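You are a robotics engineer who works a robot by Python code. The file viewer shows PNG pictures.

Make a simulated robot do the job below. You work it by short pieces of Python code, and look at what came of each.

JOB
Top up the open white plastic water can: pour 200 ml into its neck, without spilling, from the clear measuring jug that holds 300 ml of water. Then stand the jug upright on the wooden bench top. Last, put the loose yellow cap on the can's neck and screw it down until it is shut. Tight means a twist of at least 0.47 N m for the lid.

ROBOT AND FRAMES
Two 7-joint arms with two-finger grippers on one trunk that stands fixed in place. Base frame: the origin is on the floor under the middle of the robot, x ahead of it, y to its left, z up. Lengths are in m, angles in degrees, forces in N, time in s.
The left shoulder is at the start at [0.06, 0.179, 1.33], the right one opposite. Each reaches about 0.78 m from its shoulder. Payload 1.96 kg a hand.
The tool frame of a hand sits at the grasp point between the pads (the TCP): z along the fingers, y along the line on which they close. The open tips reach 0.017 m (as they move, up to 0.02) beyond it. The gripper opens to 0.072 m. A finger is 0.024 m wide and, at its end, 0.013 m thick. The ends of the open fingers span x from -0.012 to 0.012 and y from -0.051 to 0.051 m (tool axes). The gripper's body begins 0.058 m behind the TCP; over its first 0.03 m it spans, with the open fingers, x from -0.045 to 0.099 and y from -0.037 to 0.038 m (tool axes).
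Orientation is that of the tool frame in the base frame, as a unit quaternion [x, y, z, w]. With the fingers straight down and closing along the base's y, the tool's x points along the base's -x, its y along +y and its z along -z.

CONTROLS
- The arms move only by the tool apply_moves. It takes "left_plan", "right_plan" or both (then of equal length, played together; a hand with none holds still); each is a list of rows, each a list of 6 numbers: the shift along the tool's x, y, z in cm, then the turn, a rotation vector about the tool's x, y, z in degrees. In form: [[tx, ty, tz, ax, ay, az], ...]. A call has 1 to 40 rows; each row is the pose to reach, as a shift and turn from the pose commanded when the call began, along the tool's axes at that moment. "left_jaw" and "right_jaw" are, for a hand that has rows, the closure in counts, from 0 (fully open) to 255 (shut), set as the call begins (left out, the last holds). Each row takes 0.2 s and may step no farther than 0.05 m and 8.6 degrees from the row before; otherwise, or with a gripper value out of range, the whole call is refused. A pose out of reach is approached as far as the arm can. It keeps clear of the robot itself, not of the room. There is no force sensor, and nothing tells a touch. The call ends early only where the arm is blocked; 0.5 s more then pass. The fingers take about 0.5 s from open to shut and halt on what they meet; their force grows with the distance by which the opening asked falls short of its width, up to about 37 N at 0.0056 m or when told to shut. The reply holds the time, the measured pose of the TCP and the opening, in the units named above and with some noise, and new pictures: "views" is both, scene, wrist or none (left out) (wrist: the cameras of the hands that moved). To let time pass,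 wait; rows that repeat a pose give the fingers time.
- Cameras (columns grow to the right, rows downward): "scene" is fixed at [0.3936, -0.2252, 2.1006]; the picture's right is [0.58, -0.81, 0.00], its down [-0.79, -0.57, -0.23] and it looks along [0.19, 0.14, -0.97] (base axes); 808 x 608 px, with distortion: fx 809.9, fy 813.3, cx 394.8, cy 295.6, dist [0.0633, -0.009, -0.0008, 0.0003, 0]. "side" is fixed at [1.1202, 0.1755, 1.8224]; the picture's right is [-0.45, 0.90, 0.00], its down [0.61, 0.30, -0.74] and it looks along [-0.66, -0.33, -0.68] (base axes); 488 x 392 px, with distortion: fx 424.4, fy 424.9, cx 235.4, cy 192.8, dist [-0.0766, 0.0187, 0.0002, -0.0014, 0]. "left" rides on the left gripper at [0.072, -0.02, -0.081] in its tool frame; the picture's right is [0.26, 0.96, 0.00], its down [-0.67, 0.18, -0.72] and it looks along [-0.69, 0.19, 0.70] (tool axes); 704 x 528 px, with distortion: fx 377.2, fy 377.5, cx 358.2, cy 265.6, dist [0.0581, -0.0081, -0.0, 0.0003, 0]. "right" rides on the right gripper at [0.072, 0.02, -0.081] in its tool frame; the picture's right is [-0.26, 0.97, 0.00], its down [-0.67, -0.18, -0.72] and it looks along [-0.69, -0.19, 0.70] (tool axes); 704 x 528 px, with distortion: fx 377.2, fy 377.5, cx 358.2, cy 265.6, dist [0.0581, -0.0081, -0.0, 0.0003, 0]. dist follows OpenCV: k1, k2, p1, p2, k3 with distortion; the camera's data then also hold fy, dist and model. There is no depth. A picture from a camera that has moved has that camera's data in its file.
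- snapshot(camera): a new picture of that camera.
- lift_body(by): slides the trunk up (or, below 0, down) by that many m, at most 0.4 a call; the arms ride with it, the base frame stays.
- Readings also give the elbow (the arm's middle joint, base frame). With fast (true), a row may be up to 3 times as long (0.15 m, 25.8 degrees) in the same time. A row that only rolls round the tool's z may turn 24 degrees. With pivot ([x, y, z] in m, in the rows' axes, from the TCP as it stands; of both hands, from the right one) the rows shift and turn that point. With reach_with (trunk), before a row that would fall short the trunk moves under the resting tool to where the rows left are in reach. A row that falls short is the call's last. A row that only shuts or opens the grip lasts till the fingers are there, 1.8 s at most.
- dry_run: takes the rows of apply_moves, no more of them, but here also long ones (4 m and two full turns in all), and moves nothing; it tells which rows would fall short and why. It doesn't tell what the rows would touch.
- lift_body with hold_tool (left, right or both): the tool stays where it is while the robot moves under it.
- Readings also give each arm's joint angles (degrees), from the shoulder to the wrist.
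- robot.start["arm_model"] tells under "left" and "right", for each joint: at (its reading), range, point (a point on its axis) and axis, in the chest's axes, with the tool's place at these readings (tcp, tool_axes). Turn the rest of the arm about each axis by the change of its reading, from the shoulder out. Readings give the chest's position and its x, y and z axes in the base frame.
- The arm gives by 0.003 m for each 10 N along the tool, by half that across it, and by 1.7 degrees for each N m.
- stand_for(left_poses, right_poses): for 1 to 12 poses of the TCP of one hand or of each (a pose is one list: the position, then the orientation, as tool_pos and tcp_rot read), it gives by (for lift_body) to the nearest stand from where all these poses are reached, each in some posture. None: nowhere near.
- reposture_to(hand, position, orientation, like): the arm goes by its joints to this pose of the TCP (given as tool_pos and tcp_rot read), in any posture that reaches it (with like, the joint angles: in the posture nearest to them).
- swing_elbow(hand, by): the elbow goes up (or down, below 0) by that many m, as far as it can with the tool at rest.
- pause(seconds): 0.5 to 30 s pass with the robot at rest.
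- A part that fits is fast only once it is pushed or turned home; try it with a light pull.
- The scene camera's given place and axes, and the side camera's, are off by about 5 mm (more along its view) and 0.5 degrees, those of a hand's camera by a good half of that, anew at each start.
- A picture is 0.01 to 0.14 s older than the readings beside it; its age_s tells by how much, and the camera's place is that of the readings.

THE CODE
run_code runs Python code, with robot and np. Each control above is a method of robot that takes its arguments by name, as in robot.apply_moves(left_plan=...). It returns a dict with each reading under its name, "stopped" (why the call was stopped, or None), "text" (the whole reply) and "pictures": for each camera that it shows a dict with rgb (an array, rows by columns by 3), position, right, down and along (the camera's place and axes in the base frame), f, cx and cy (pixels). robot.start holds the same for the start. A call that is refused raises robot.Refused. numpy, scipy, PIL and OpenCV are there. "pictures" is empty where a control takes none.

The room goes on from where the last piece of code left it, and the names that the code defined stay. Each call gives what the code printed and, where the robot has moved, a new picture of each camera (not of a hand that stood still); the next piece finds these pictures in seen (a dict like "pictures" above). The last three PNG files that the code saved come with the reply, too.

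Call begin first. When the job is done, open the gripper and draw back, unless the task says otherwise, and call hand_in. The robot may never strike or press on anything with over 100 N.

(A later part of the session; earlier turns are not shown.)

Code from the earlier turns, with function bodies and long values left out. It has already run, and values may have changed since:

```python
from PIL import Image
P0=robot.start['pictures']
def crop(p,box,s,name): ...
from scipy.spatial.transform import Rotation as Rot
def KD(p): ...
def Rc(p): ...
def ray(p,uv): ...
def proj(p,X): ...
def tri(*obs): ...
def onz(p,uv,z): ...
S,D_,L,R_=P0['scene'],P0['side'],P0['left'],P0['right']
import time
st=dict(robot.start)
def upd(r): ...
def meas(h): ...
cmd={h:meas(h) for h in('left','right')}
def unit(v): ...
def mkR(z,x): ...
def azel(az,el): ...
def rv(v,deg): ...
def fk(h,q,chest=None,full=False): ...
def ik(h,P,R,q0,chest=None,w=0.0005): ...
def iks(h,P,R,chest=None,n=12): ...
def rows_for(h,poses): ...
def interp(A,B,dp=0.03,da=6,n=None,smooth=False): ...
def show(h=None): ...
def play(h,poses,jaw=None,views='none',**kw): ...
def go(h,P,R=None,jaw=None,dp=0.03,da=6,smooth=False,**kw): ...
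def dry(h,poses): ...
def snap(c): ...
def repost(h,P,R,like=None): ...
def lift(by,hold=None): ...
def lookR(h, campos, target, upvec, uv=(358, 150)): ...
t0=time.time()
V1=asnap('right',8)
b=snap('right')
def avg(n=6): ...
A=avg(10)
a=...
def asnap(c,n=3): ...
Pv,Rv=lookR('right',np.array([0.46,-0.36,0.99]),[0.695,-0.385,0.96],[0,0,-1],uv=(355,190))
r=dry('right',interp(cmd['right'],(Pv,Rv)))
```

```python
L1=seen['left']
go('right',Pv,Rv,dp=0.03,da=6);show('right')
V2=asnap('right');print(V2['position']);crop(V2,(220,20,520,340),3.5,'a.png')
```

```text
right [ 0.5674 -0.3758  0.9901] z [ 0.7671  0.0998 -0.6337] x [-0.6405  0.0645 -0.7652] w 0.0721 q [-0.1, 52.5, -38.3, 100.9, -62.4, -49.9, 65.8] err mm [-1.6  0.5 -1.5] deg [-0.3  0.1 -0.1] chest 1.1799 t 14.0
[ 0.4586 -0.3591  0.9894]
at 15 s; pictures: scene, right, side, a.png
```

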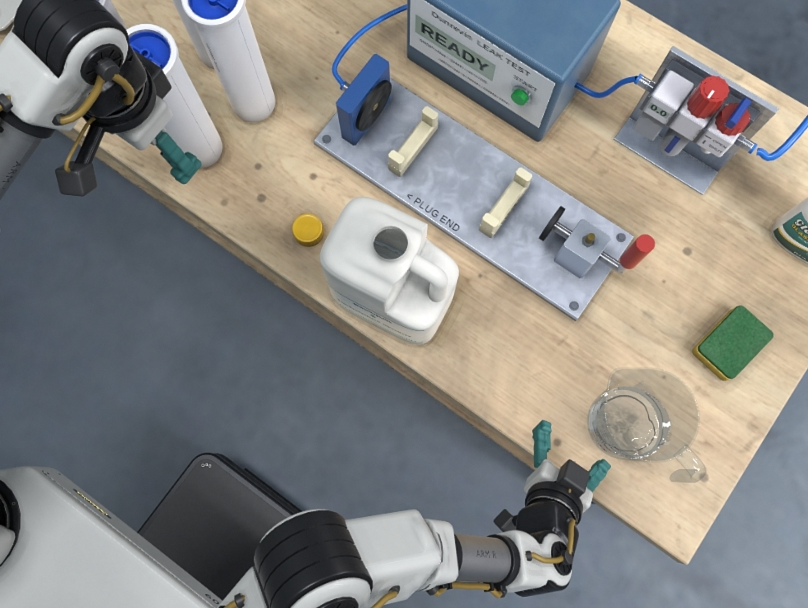

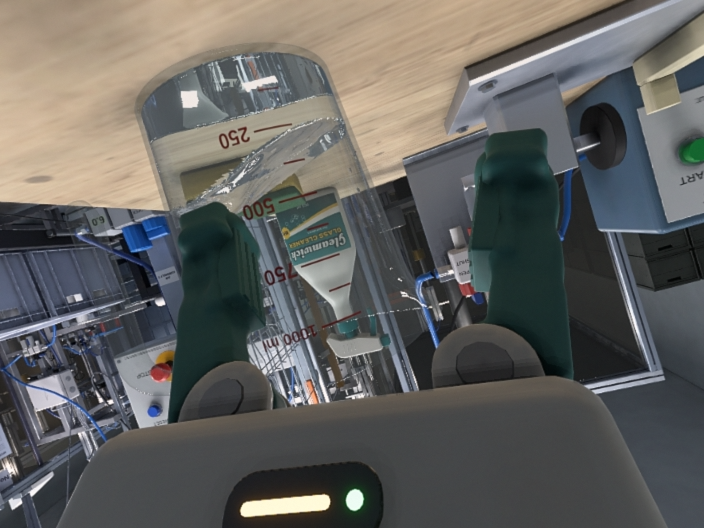

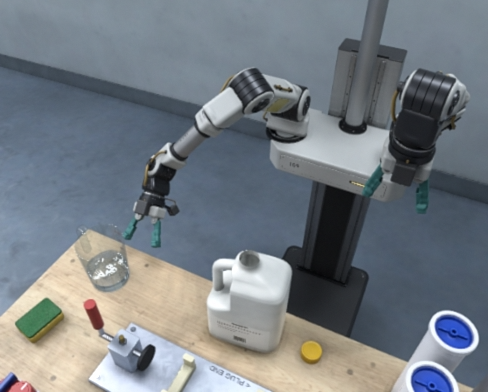

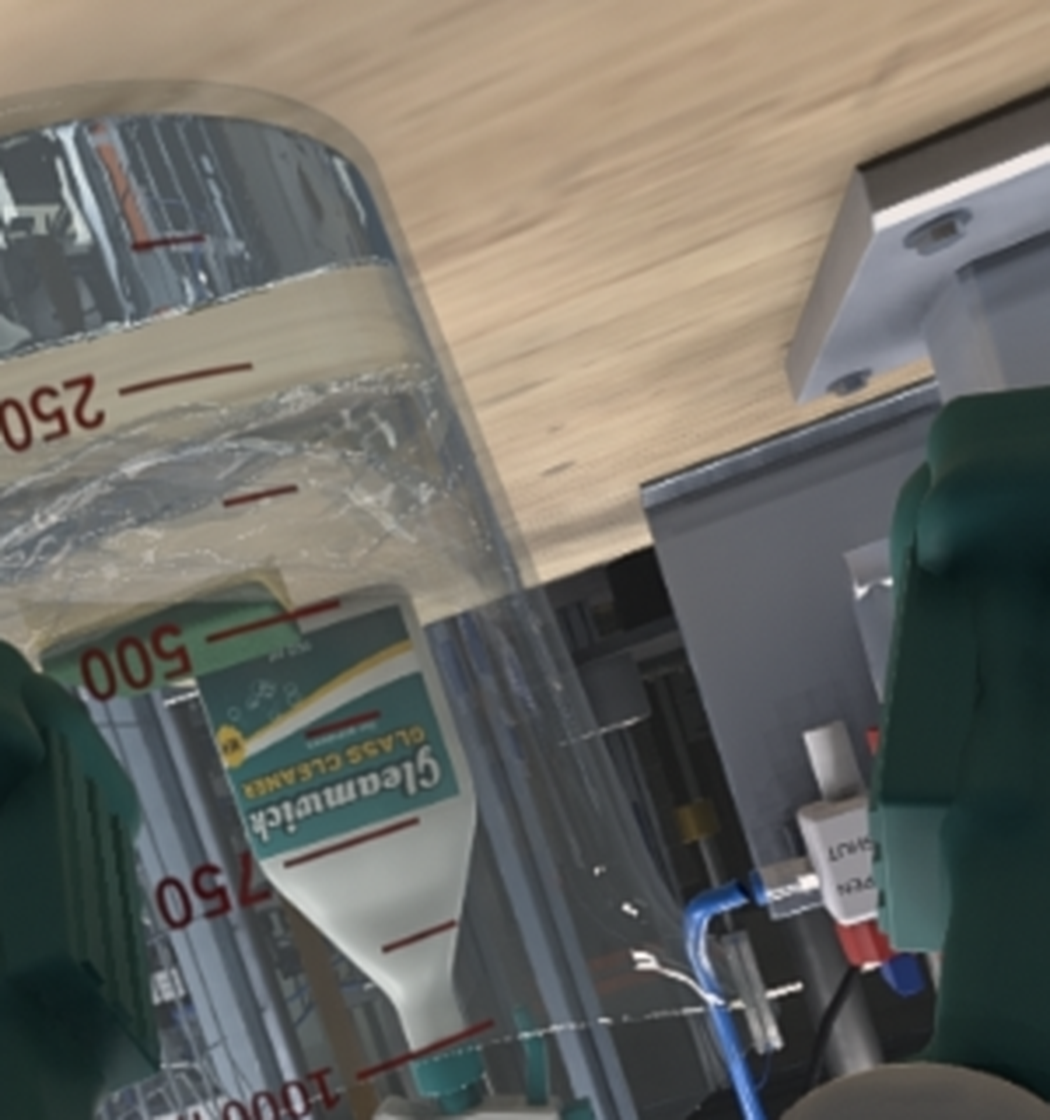

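```python
upd(robot.pause(seconds=6))
V2=asnap('right');S2=asnap('scene');D2=asnap('side')
print(onz(S,(598,376),0.93),onz(S2,(628,422),0.93))
crop(V2,(100,20,460,400),3,'a.png')
crop(S2,(540,300,740,500),5,'b.png')
```

```text
[ 0.6968 -0.3694  0.93  ] [ 0.6659 -0.4386  0.93  ]
at 24 s; pictures: scene, side, a.png, b.png
```

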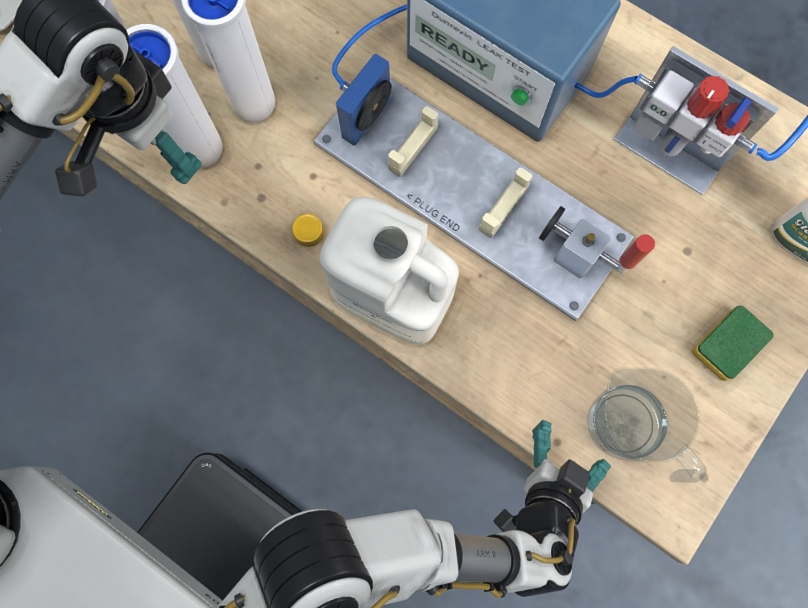

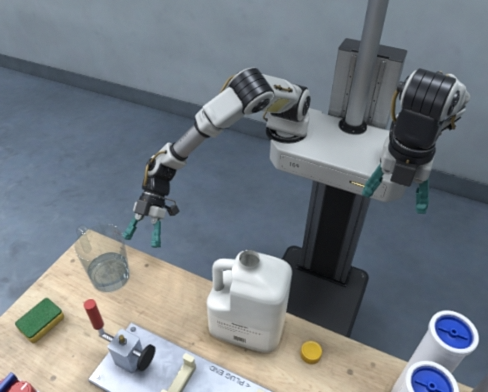

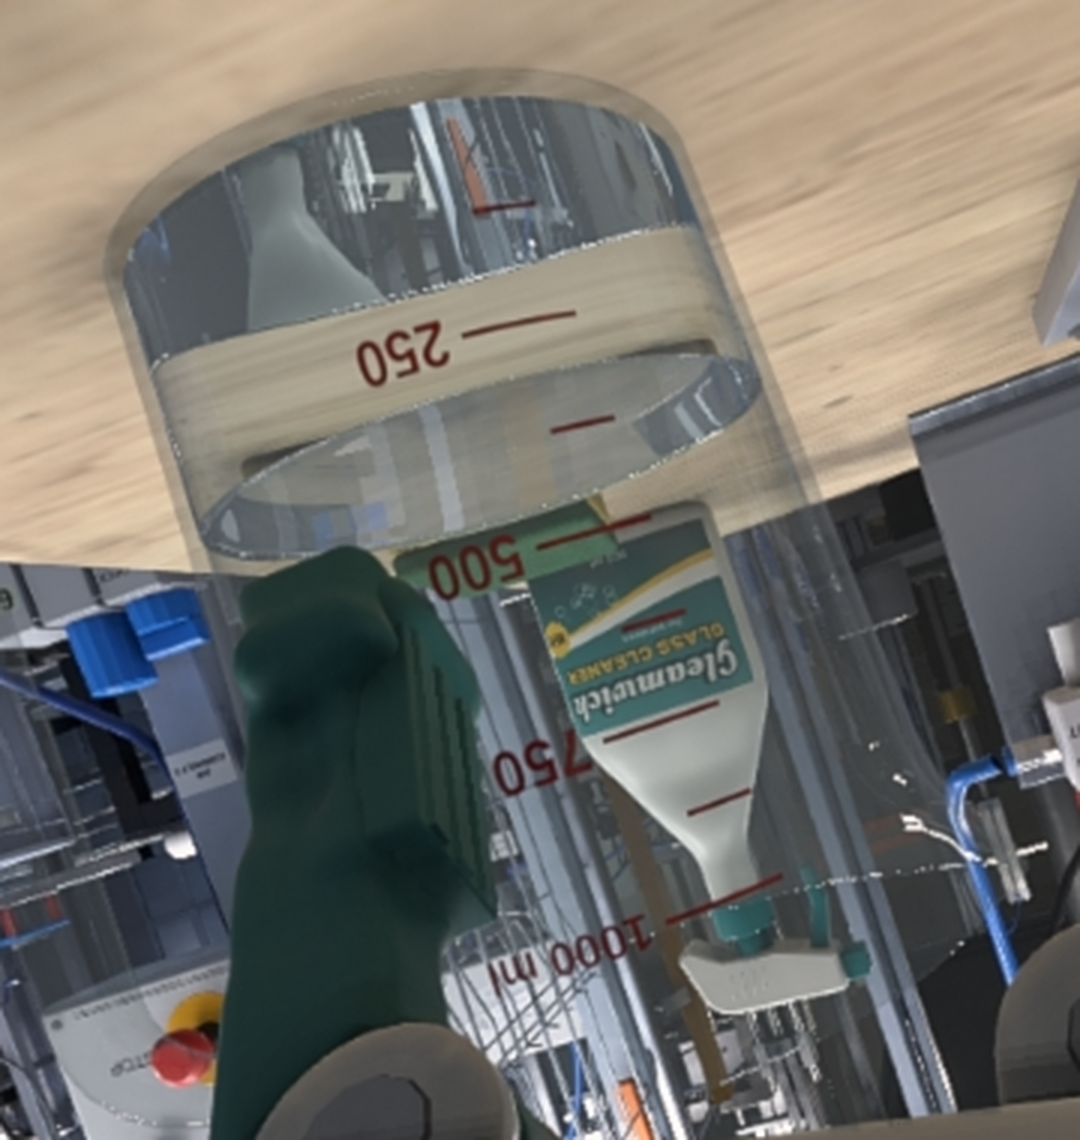

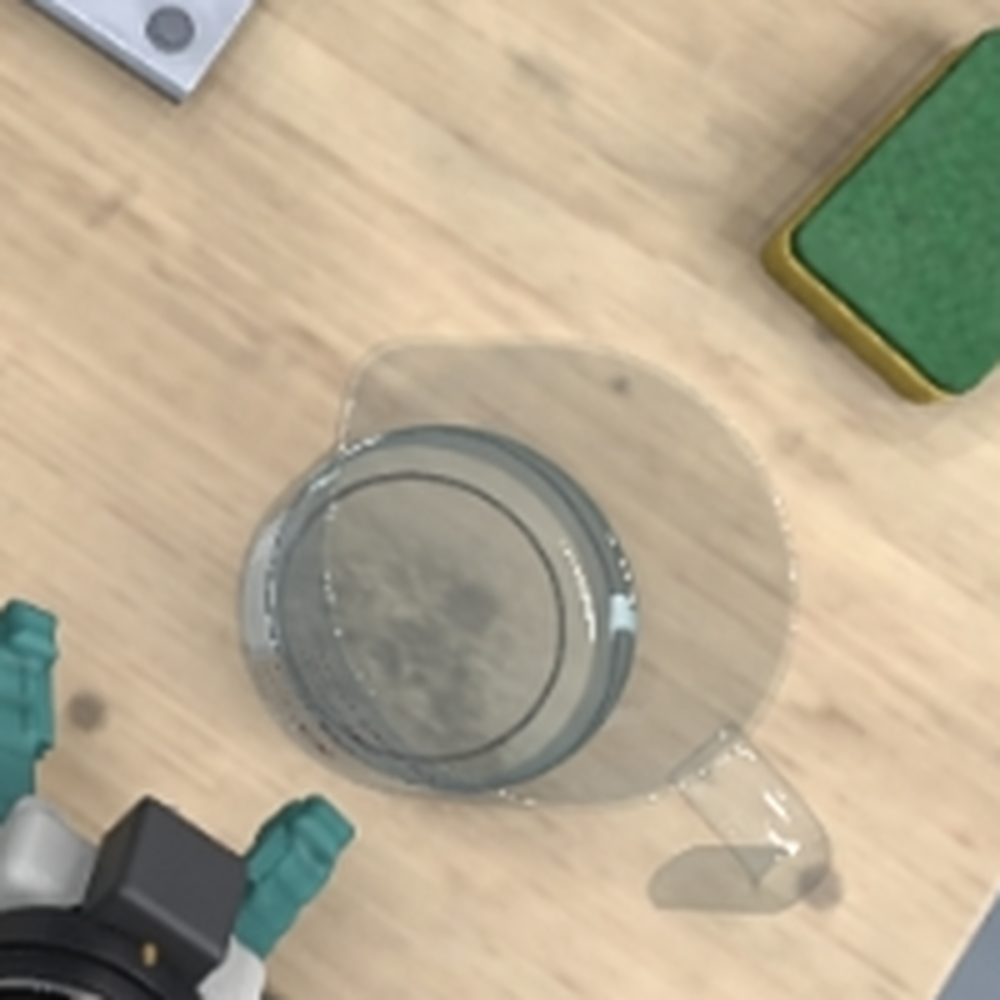

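```python
views={'V1':('right',V1),'V2':('right',V2),'L0':('left',P0['left']),'R0':('right',P0['right']),'L1':('left',L1)}
def visit(h,name,campos,target,up=[0,0,-1],uv=(355,170),n=3):
    P,R=lookR(h,np.array(campos,float),target,up,uv)
    path=interp(cmd[h],(P,R),0.03,7)
    r=robot.dry_run(**{h+'_plan':rows_for(h,path)})
    print(name,P,R[:,2],r['text'])
    if 'every row' not in r['text']: return None
    play(h,path);upd(robot.pause(seconds=0.5));p=asnap(h,n);views[name]=(h,p);return p
go('right',cmd['right'][0]+[-0.07,0,0.02])
J=np.array([0.66,-0.455,0.97])
p=visit('right','V3',[0.40,-0.42,1.03],J,uv=(355,190))
if p: Image.fromarray(p['rgb']).resize((1408,1056),Image.LANCZOS).save('a.png')
p=visit('right','V4',[0.46,-0.64,1.07],J,uv=(355,190))
if p: Image.fromarray(p['rgb']).resize((1408,1056),Image.LANCZOS).save('b.png')
show('right')
```

```text
V3 [ 0.5081 -0.4393  1.0208] [ 0.7055  0.0918 -0.7028] every row is in reach
V4 [ 0.5422 -0.5703  1.0469] [ 0.3092  0.5382 -0.7841] right hand would fall short: row 7, 8 (row 7: the arm is stretched; short by 0.02 m and 6.0 degrees; no clear posture reaches the last pose from here; with reach_with the robot looks for a place from which the rows are in reach)
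right [ 0.507  -0.4392  1.021 ] z [ 0.706   0.0945 -0.7019] x [-0.7083  0.0952 -0.6995] w 0.0721 q [5.1, 48.0, -45.5, 103.4, -77.4, -56.5, 73.2] err mm [-1.1  0.1  0.2] deg [ 0.1 -0.1  0.1] chest 1.1808 t 27.0
at 27 s; pictures: scene, right, side, a.png
```

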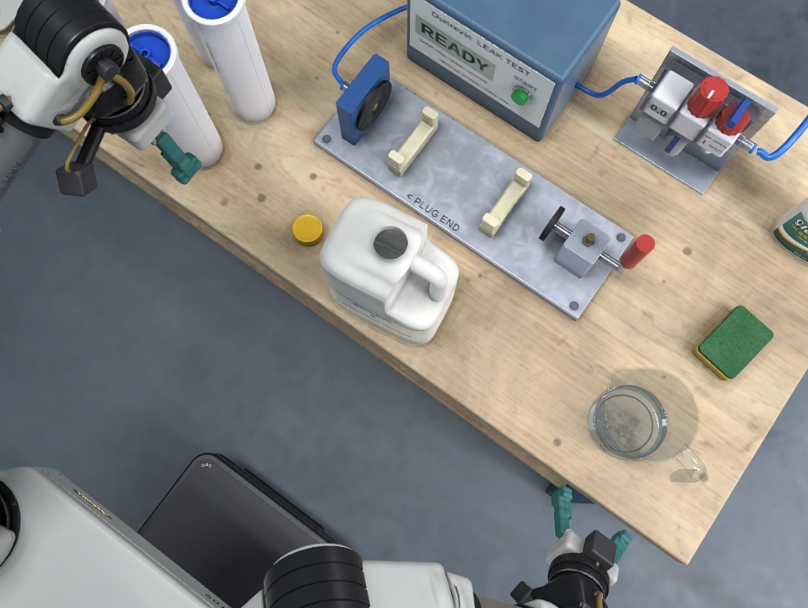

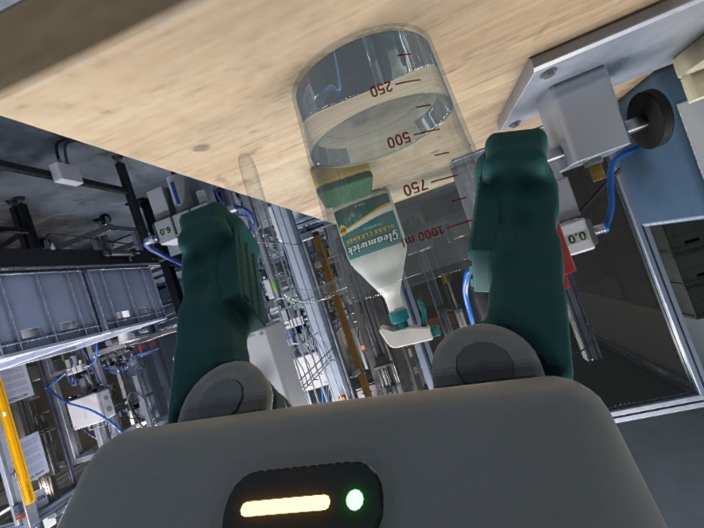

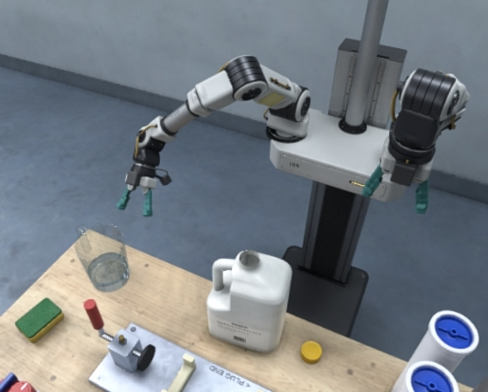

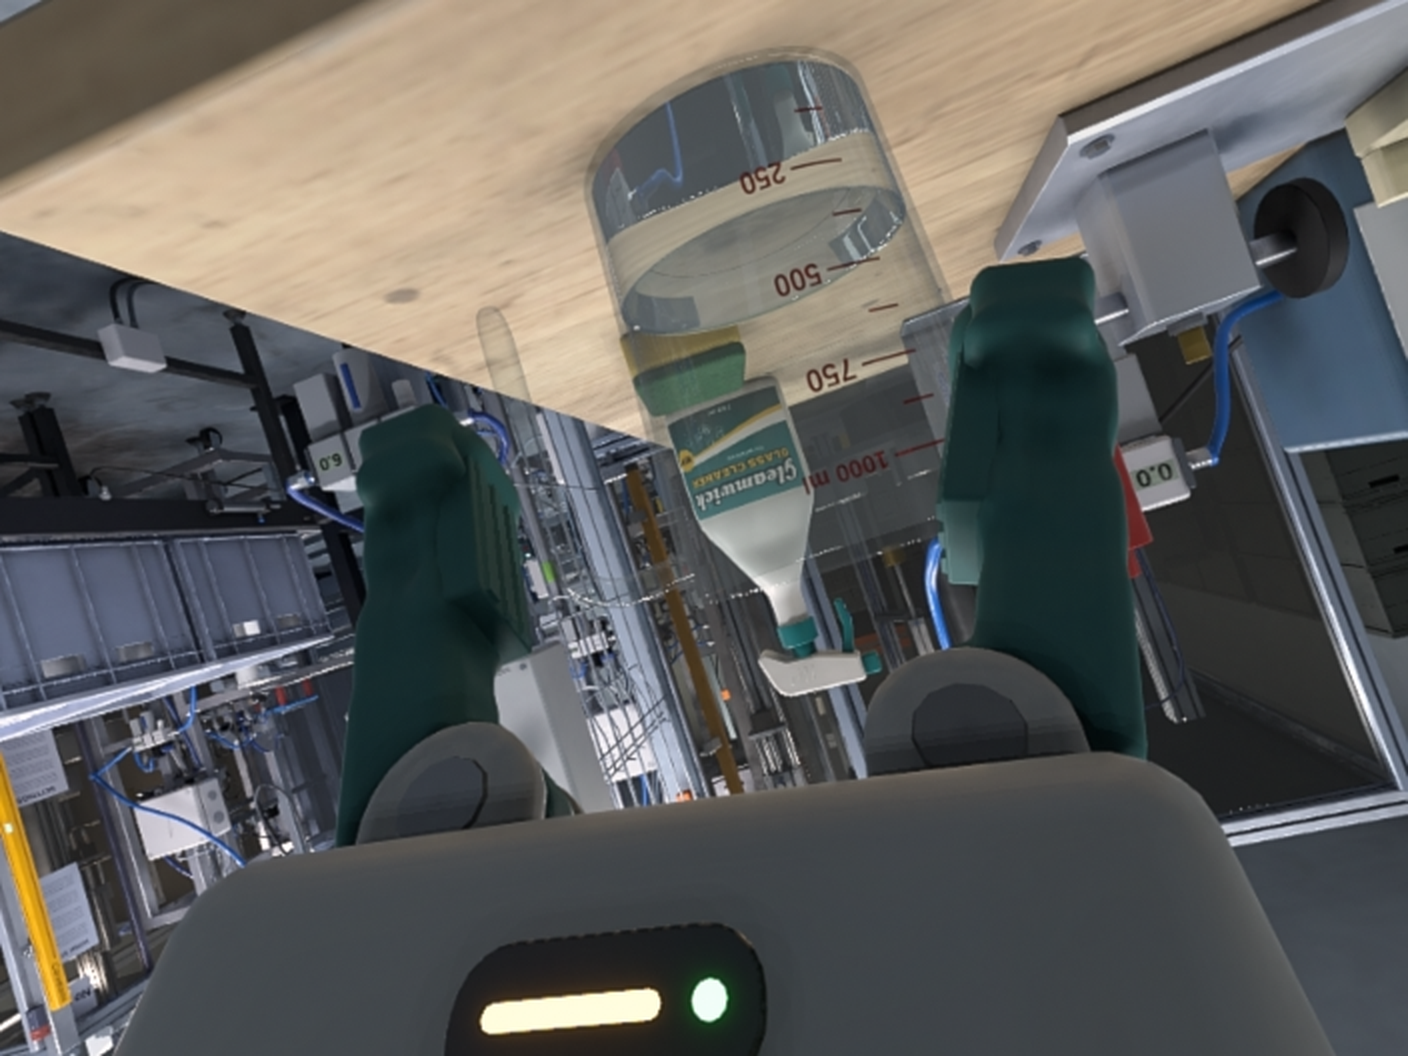

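```python
go('right',cmd['right'][0]+[-0.02,0,0.10])
def big(p,name,box=None,s=2):
    im=Image.fromarray(p['rgb']); 
    if box: im=im.crop(box)
    im.resize((int(im.width*s),int(im.height*s)),Image.LANCZOS).save(name)
for nm,cp,fn in [('V4',[0.44,-0.56,1.18],'a.png'),('V5',[0.52,-0.45,1.27],'b.png'),('V6',[0.48,-0.32,1.22],'c.png')]:
    p=visit('right',nm,cp,J,uv=(355,150))
    if p: big(p,fn,(170,0,560,330),3)
show('right')
```

```text
V4 [ 0.5315 -0.5247  1.1297] [ 0.2673  0.2942 -0.9176] right hand would fall short: row 6 (row 6: the arm is stretched; short by 0.003 m and 1.0 degrees; the last pose is in reach with the trunk moved by 0.05 m; with reach_with the robot looks for a place from which the rows are in reach)
V5 [ 0.5882 -0.46    1.184 ] [-0.0356  0.1518 -0.9878] right hand would fall short: row 6, 7 (row 6: the arm is stretched; short by 0.012 m and 5.0 degrees; no clear posture reaches the last pose from here; with reach_with the robot looks for a place from which the rows are in reach)
V6 [ 0.5479 -0.3804  1.1577] [ 0.2894 -0.029  -0.9568] every row is in reach
right [ 0.548  -0.3789  1.158 ] z [ 0.2863 -0.0274 -0.9577] x [-0.7772  0.5779 -0.2489] w 0.0721 q [-16.8, 48.1, -69.1, 77.7, -123.2, -71.4, 162.9] err mm [0.1 1.5 0.3] deg [0.  0.2 0.2] chest 1.1798 t 30.6
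at 31 s; pictures: scene, right, side, c.png
```

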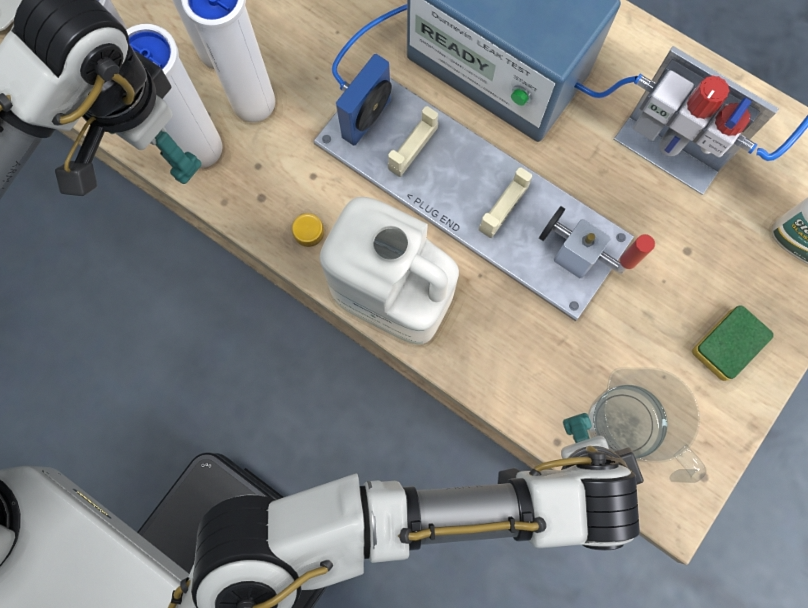

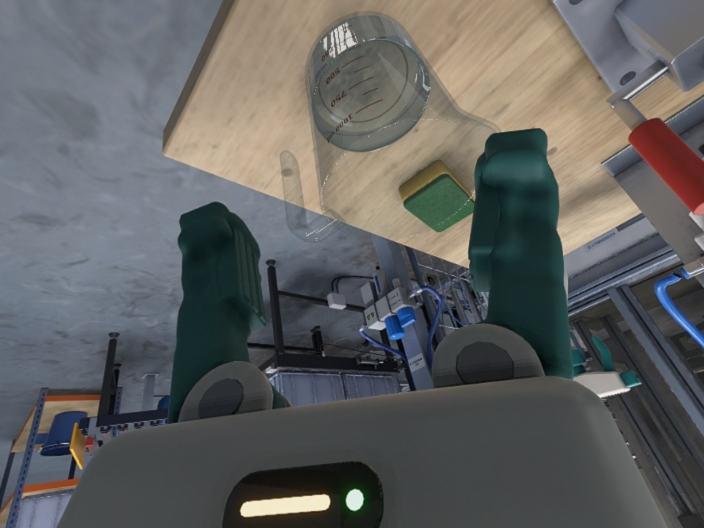

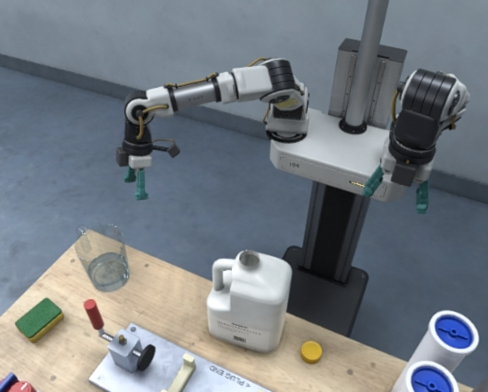

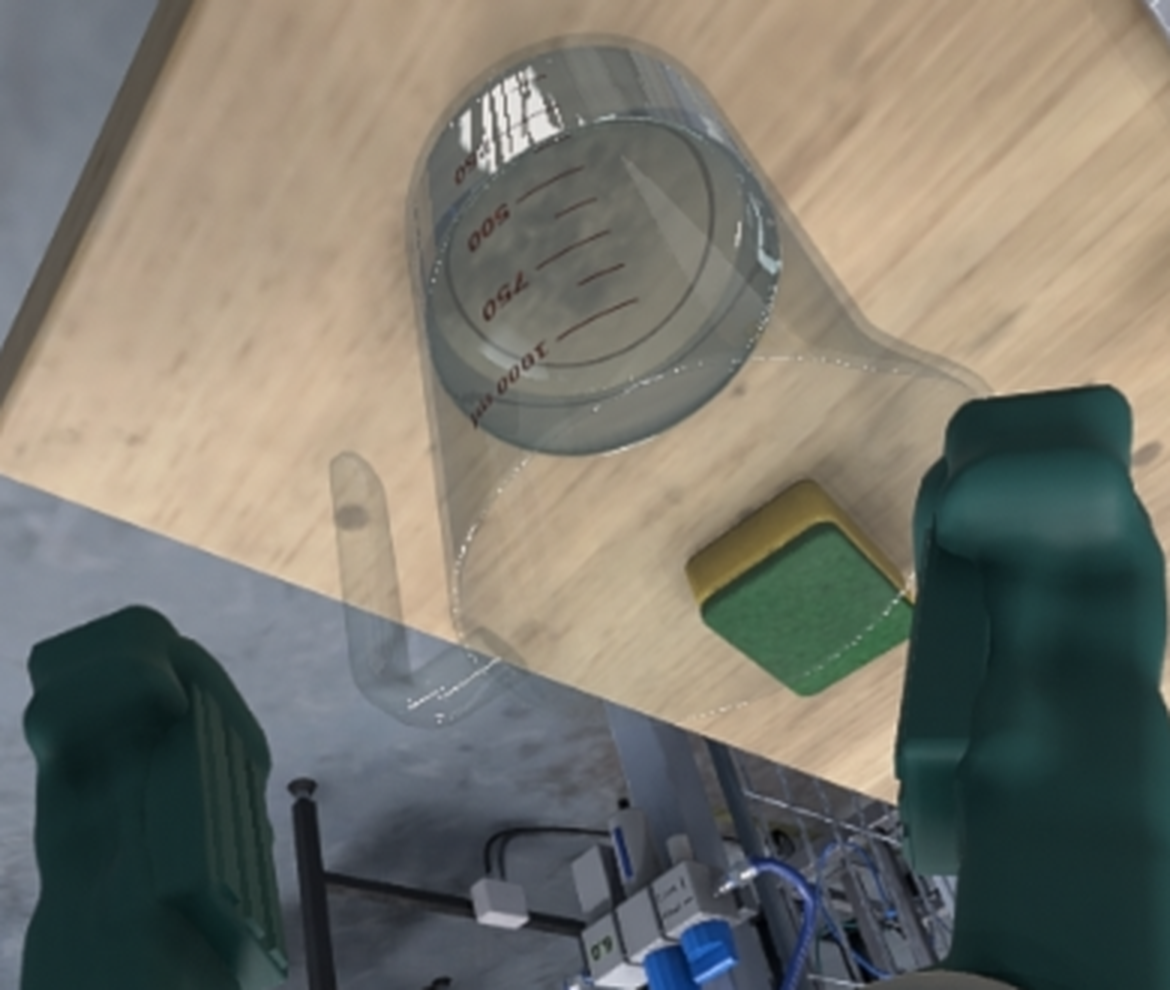

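```python
lift(0.13,'right')
for nm,cp,uv,fn in [('V5',[0.505,-0.43,1.28],(340,150),'b.png'),('V4',[0.43,-0.55,1.19],(350,150),'a.png'),('V7',[0.46,-0.45,1.16],(340,130),'c.png')]:
    p=visit('right',nm,cp,J,uv=uv)
    if p: big(p,fn,(170,0,560,330),3)
show('right')
```

```text
None
left [0.5283 0.1815 1.4664] z [-0.004 -0.    -1.   ] x [-1.    -0.002  0.004] w 0.0721 q [15.9, 41.1, 49.0, 30.7, 146.8, -115.3, -170.7] err mm [0. 0. 0.] deg [0. 0. 0.] chest 1.3088 t 33.0
right [ 0.5466 -0.3795  1.1568] z [ 0.2881 -0.028  -0.9572] x [-0.7767  0.5778 -0.2507] w 0.0721 q [-14.6, 56.9, -59.6, 86.5, -113.1, -56.6, 153.8] err mm [-1.3  0.9 -0.9] deg [-0.   0.1  0.2] chest 1.3088 t 33.0
V5 [ 0.5756 -0.4457  1.1968] [ 0.0323  0.1875 -0.9817] right hand would fall short: row 5 (row 5: the arm is stretched; short by 0.004 m and 2.0 degrees; no clear posture reaches the last pose from here; it does with the tool turned by [-5.0, -29.0, -6.0] degrees about the base axes; with reach_with the robot looks for a place from which the rows are in reach)
V4 [ 0.5224 -0.5188  1.1387] [ 0.2691  0.2884 -0.9189] every row is in reach
V7 [ 0.558  -0.4581  1.1103] [ 0.3775  0.1642 -0.9114] every row is in reach
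right [ 0.5569 -0.4564  1.1123] z [ 0.3749  0.16   -0.9131] x [-0.9262  0.0233 -0.3762] w 0.0721 q [10.4, 65.9, -46.5, 67.8, -105.9, -63.5, 109.0] err mm [-1.1  1.7  2. ] deg [-0.2  0.2 -0.1] chest 1.308 t 39.0
at 39 s; pictures: scene, right, left, side, a.png, c.png
```

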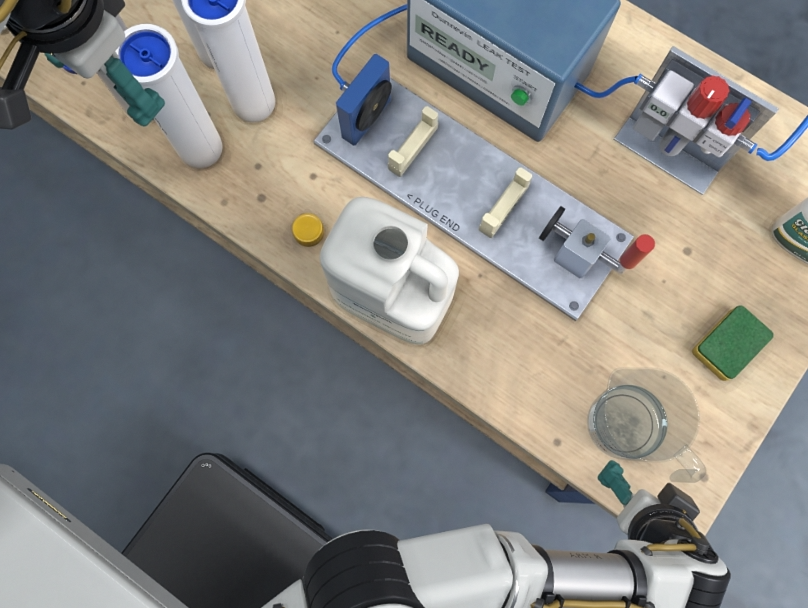

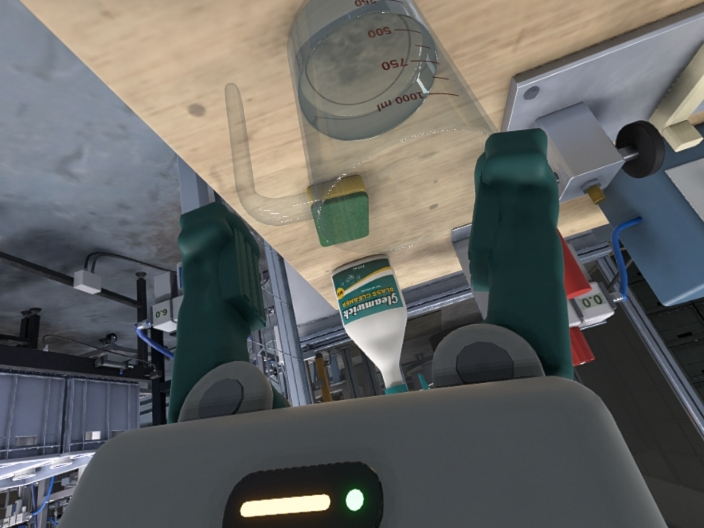

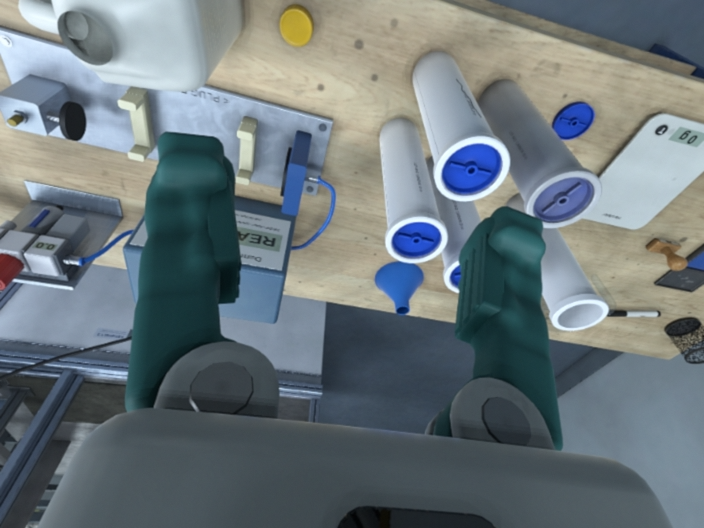

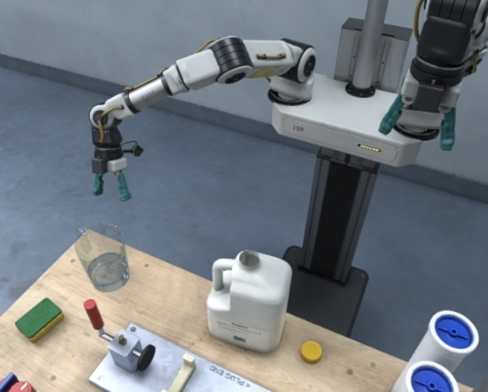

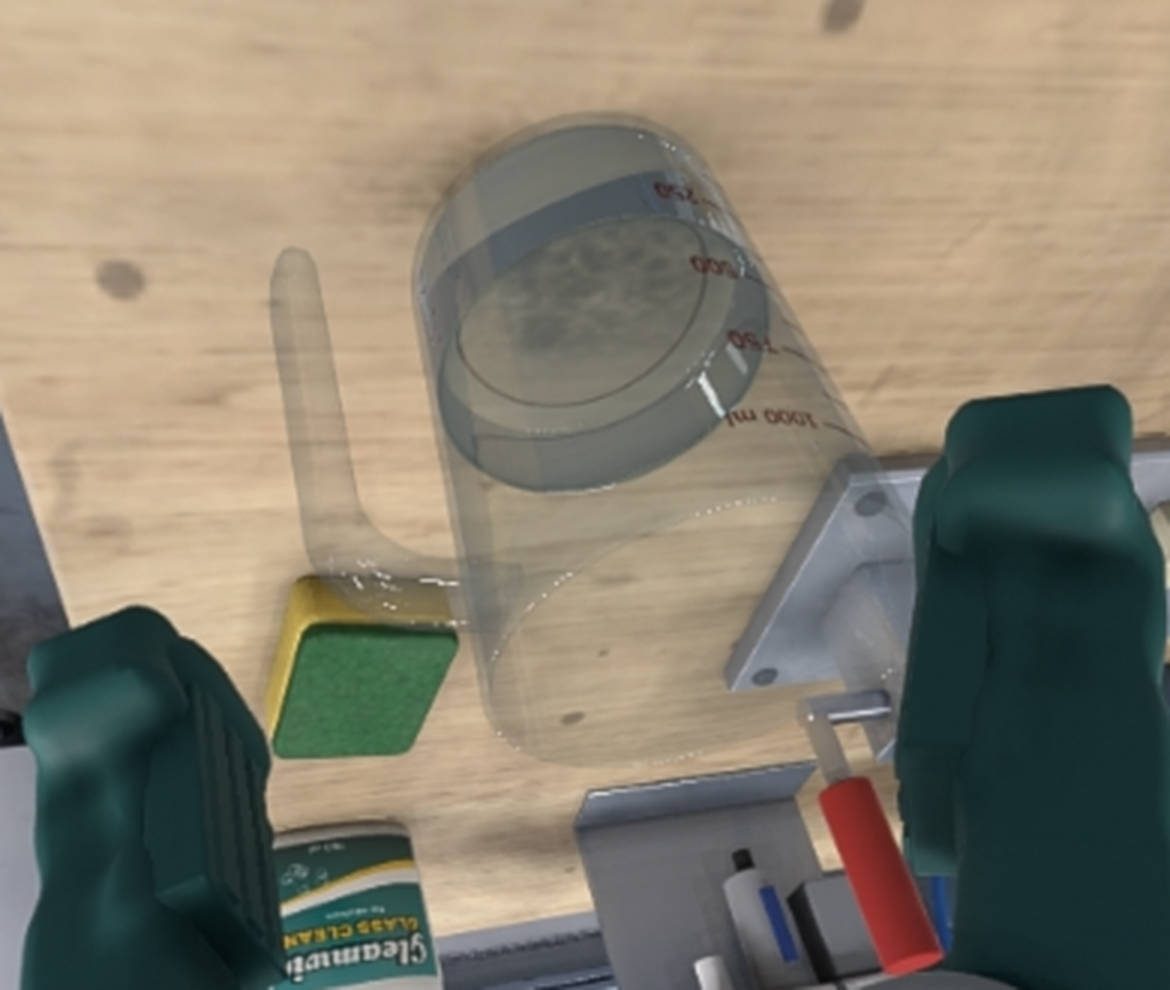

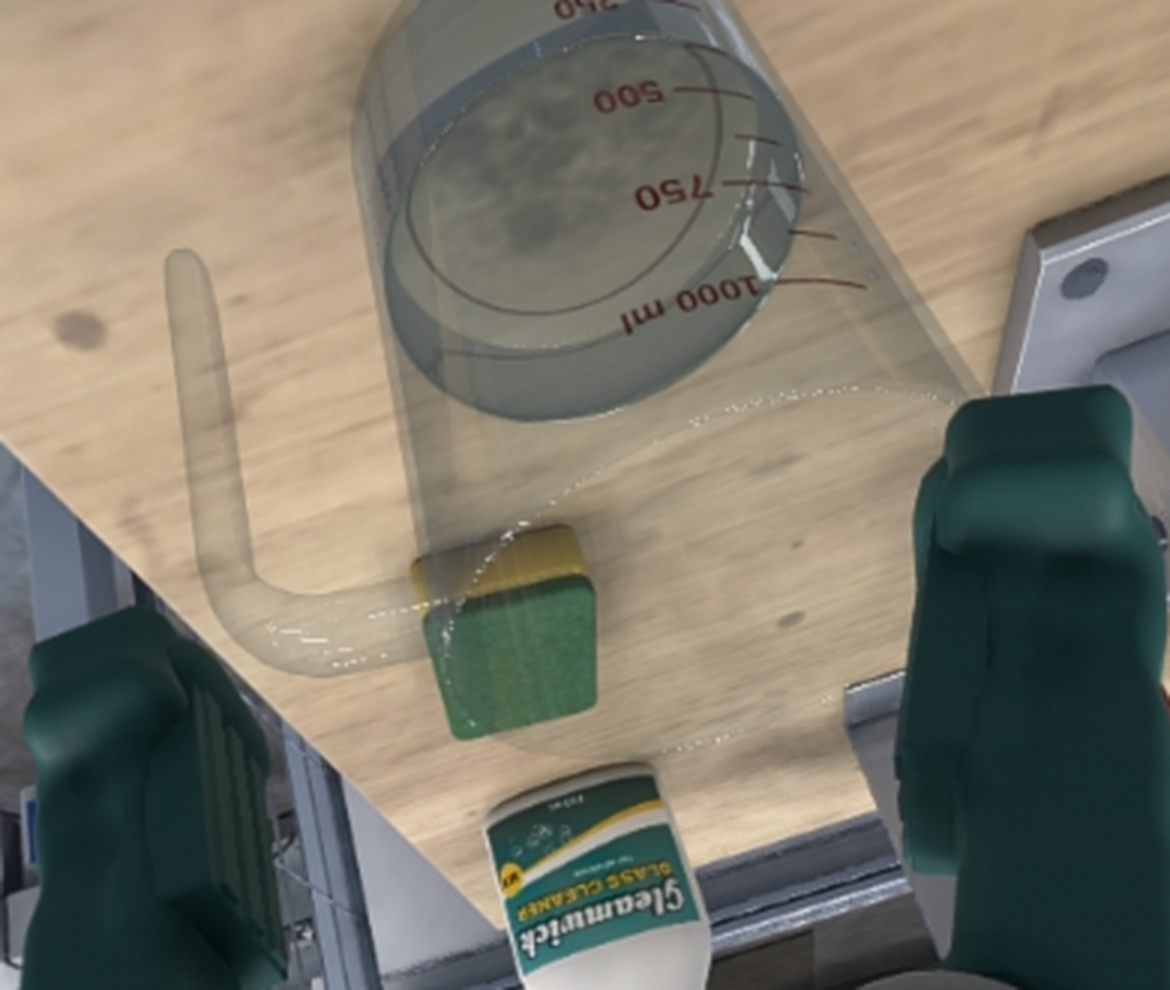

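```python
NK=np.array([0.627,-0.047,1.15])
p=visit('right','V8',[0.50,-0.39,1.25],[0.675,-0.40,1.02],uv=(365,170))
if p: big(p,'a.png',(170,0,560,330),3)
p=visit('right','V9',[0.46,-0.20,1.36],NK,uv=(355,110))
if p: big(p,'b.png')
p=visit('right','V10',[0.42,-0.15,1.20],NK,uv=(355,150))
if p: big(p,'c.png')
show('right')
```

```text
V8 [ 0.5807 -0.4032  1.1761] [ 0.1253  0.1322 -0.9833] every row is in reach
V9 [ 0.5406 -0.1398  1.315 ] [ 0.2253  0.3703 -0.9012] every row is in reach
V10 [ 0.5218 -0.1078  1.2025] [ 0.6149  0.474  -0.6303] every row is in reach
right [ 0.5197 -0.1071  1.2034] z [ 0.6136  0.4748 -0.6309] x [-0.5714 -0.2844 -0.7698] w 0.0721 q [-34.0, 26.1, -40.6, 122.7, -73.9, -44.2, 61.5] err mm [-2.1  0.7  0.9] deg [0.  0.1 0.1] chest 1.3106 t 45.7
at 46 s; pictures: scene, right, side, a.png, b.png, c.png
```

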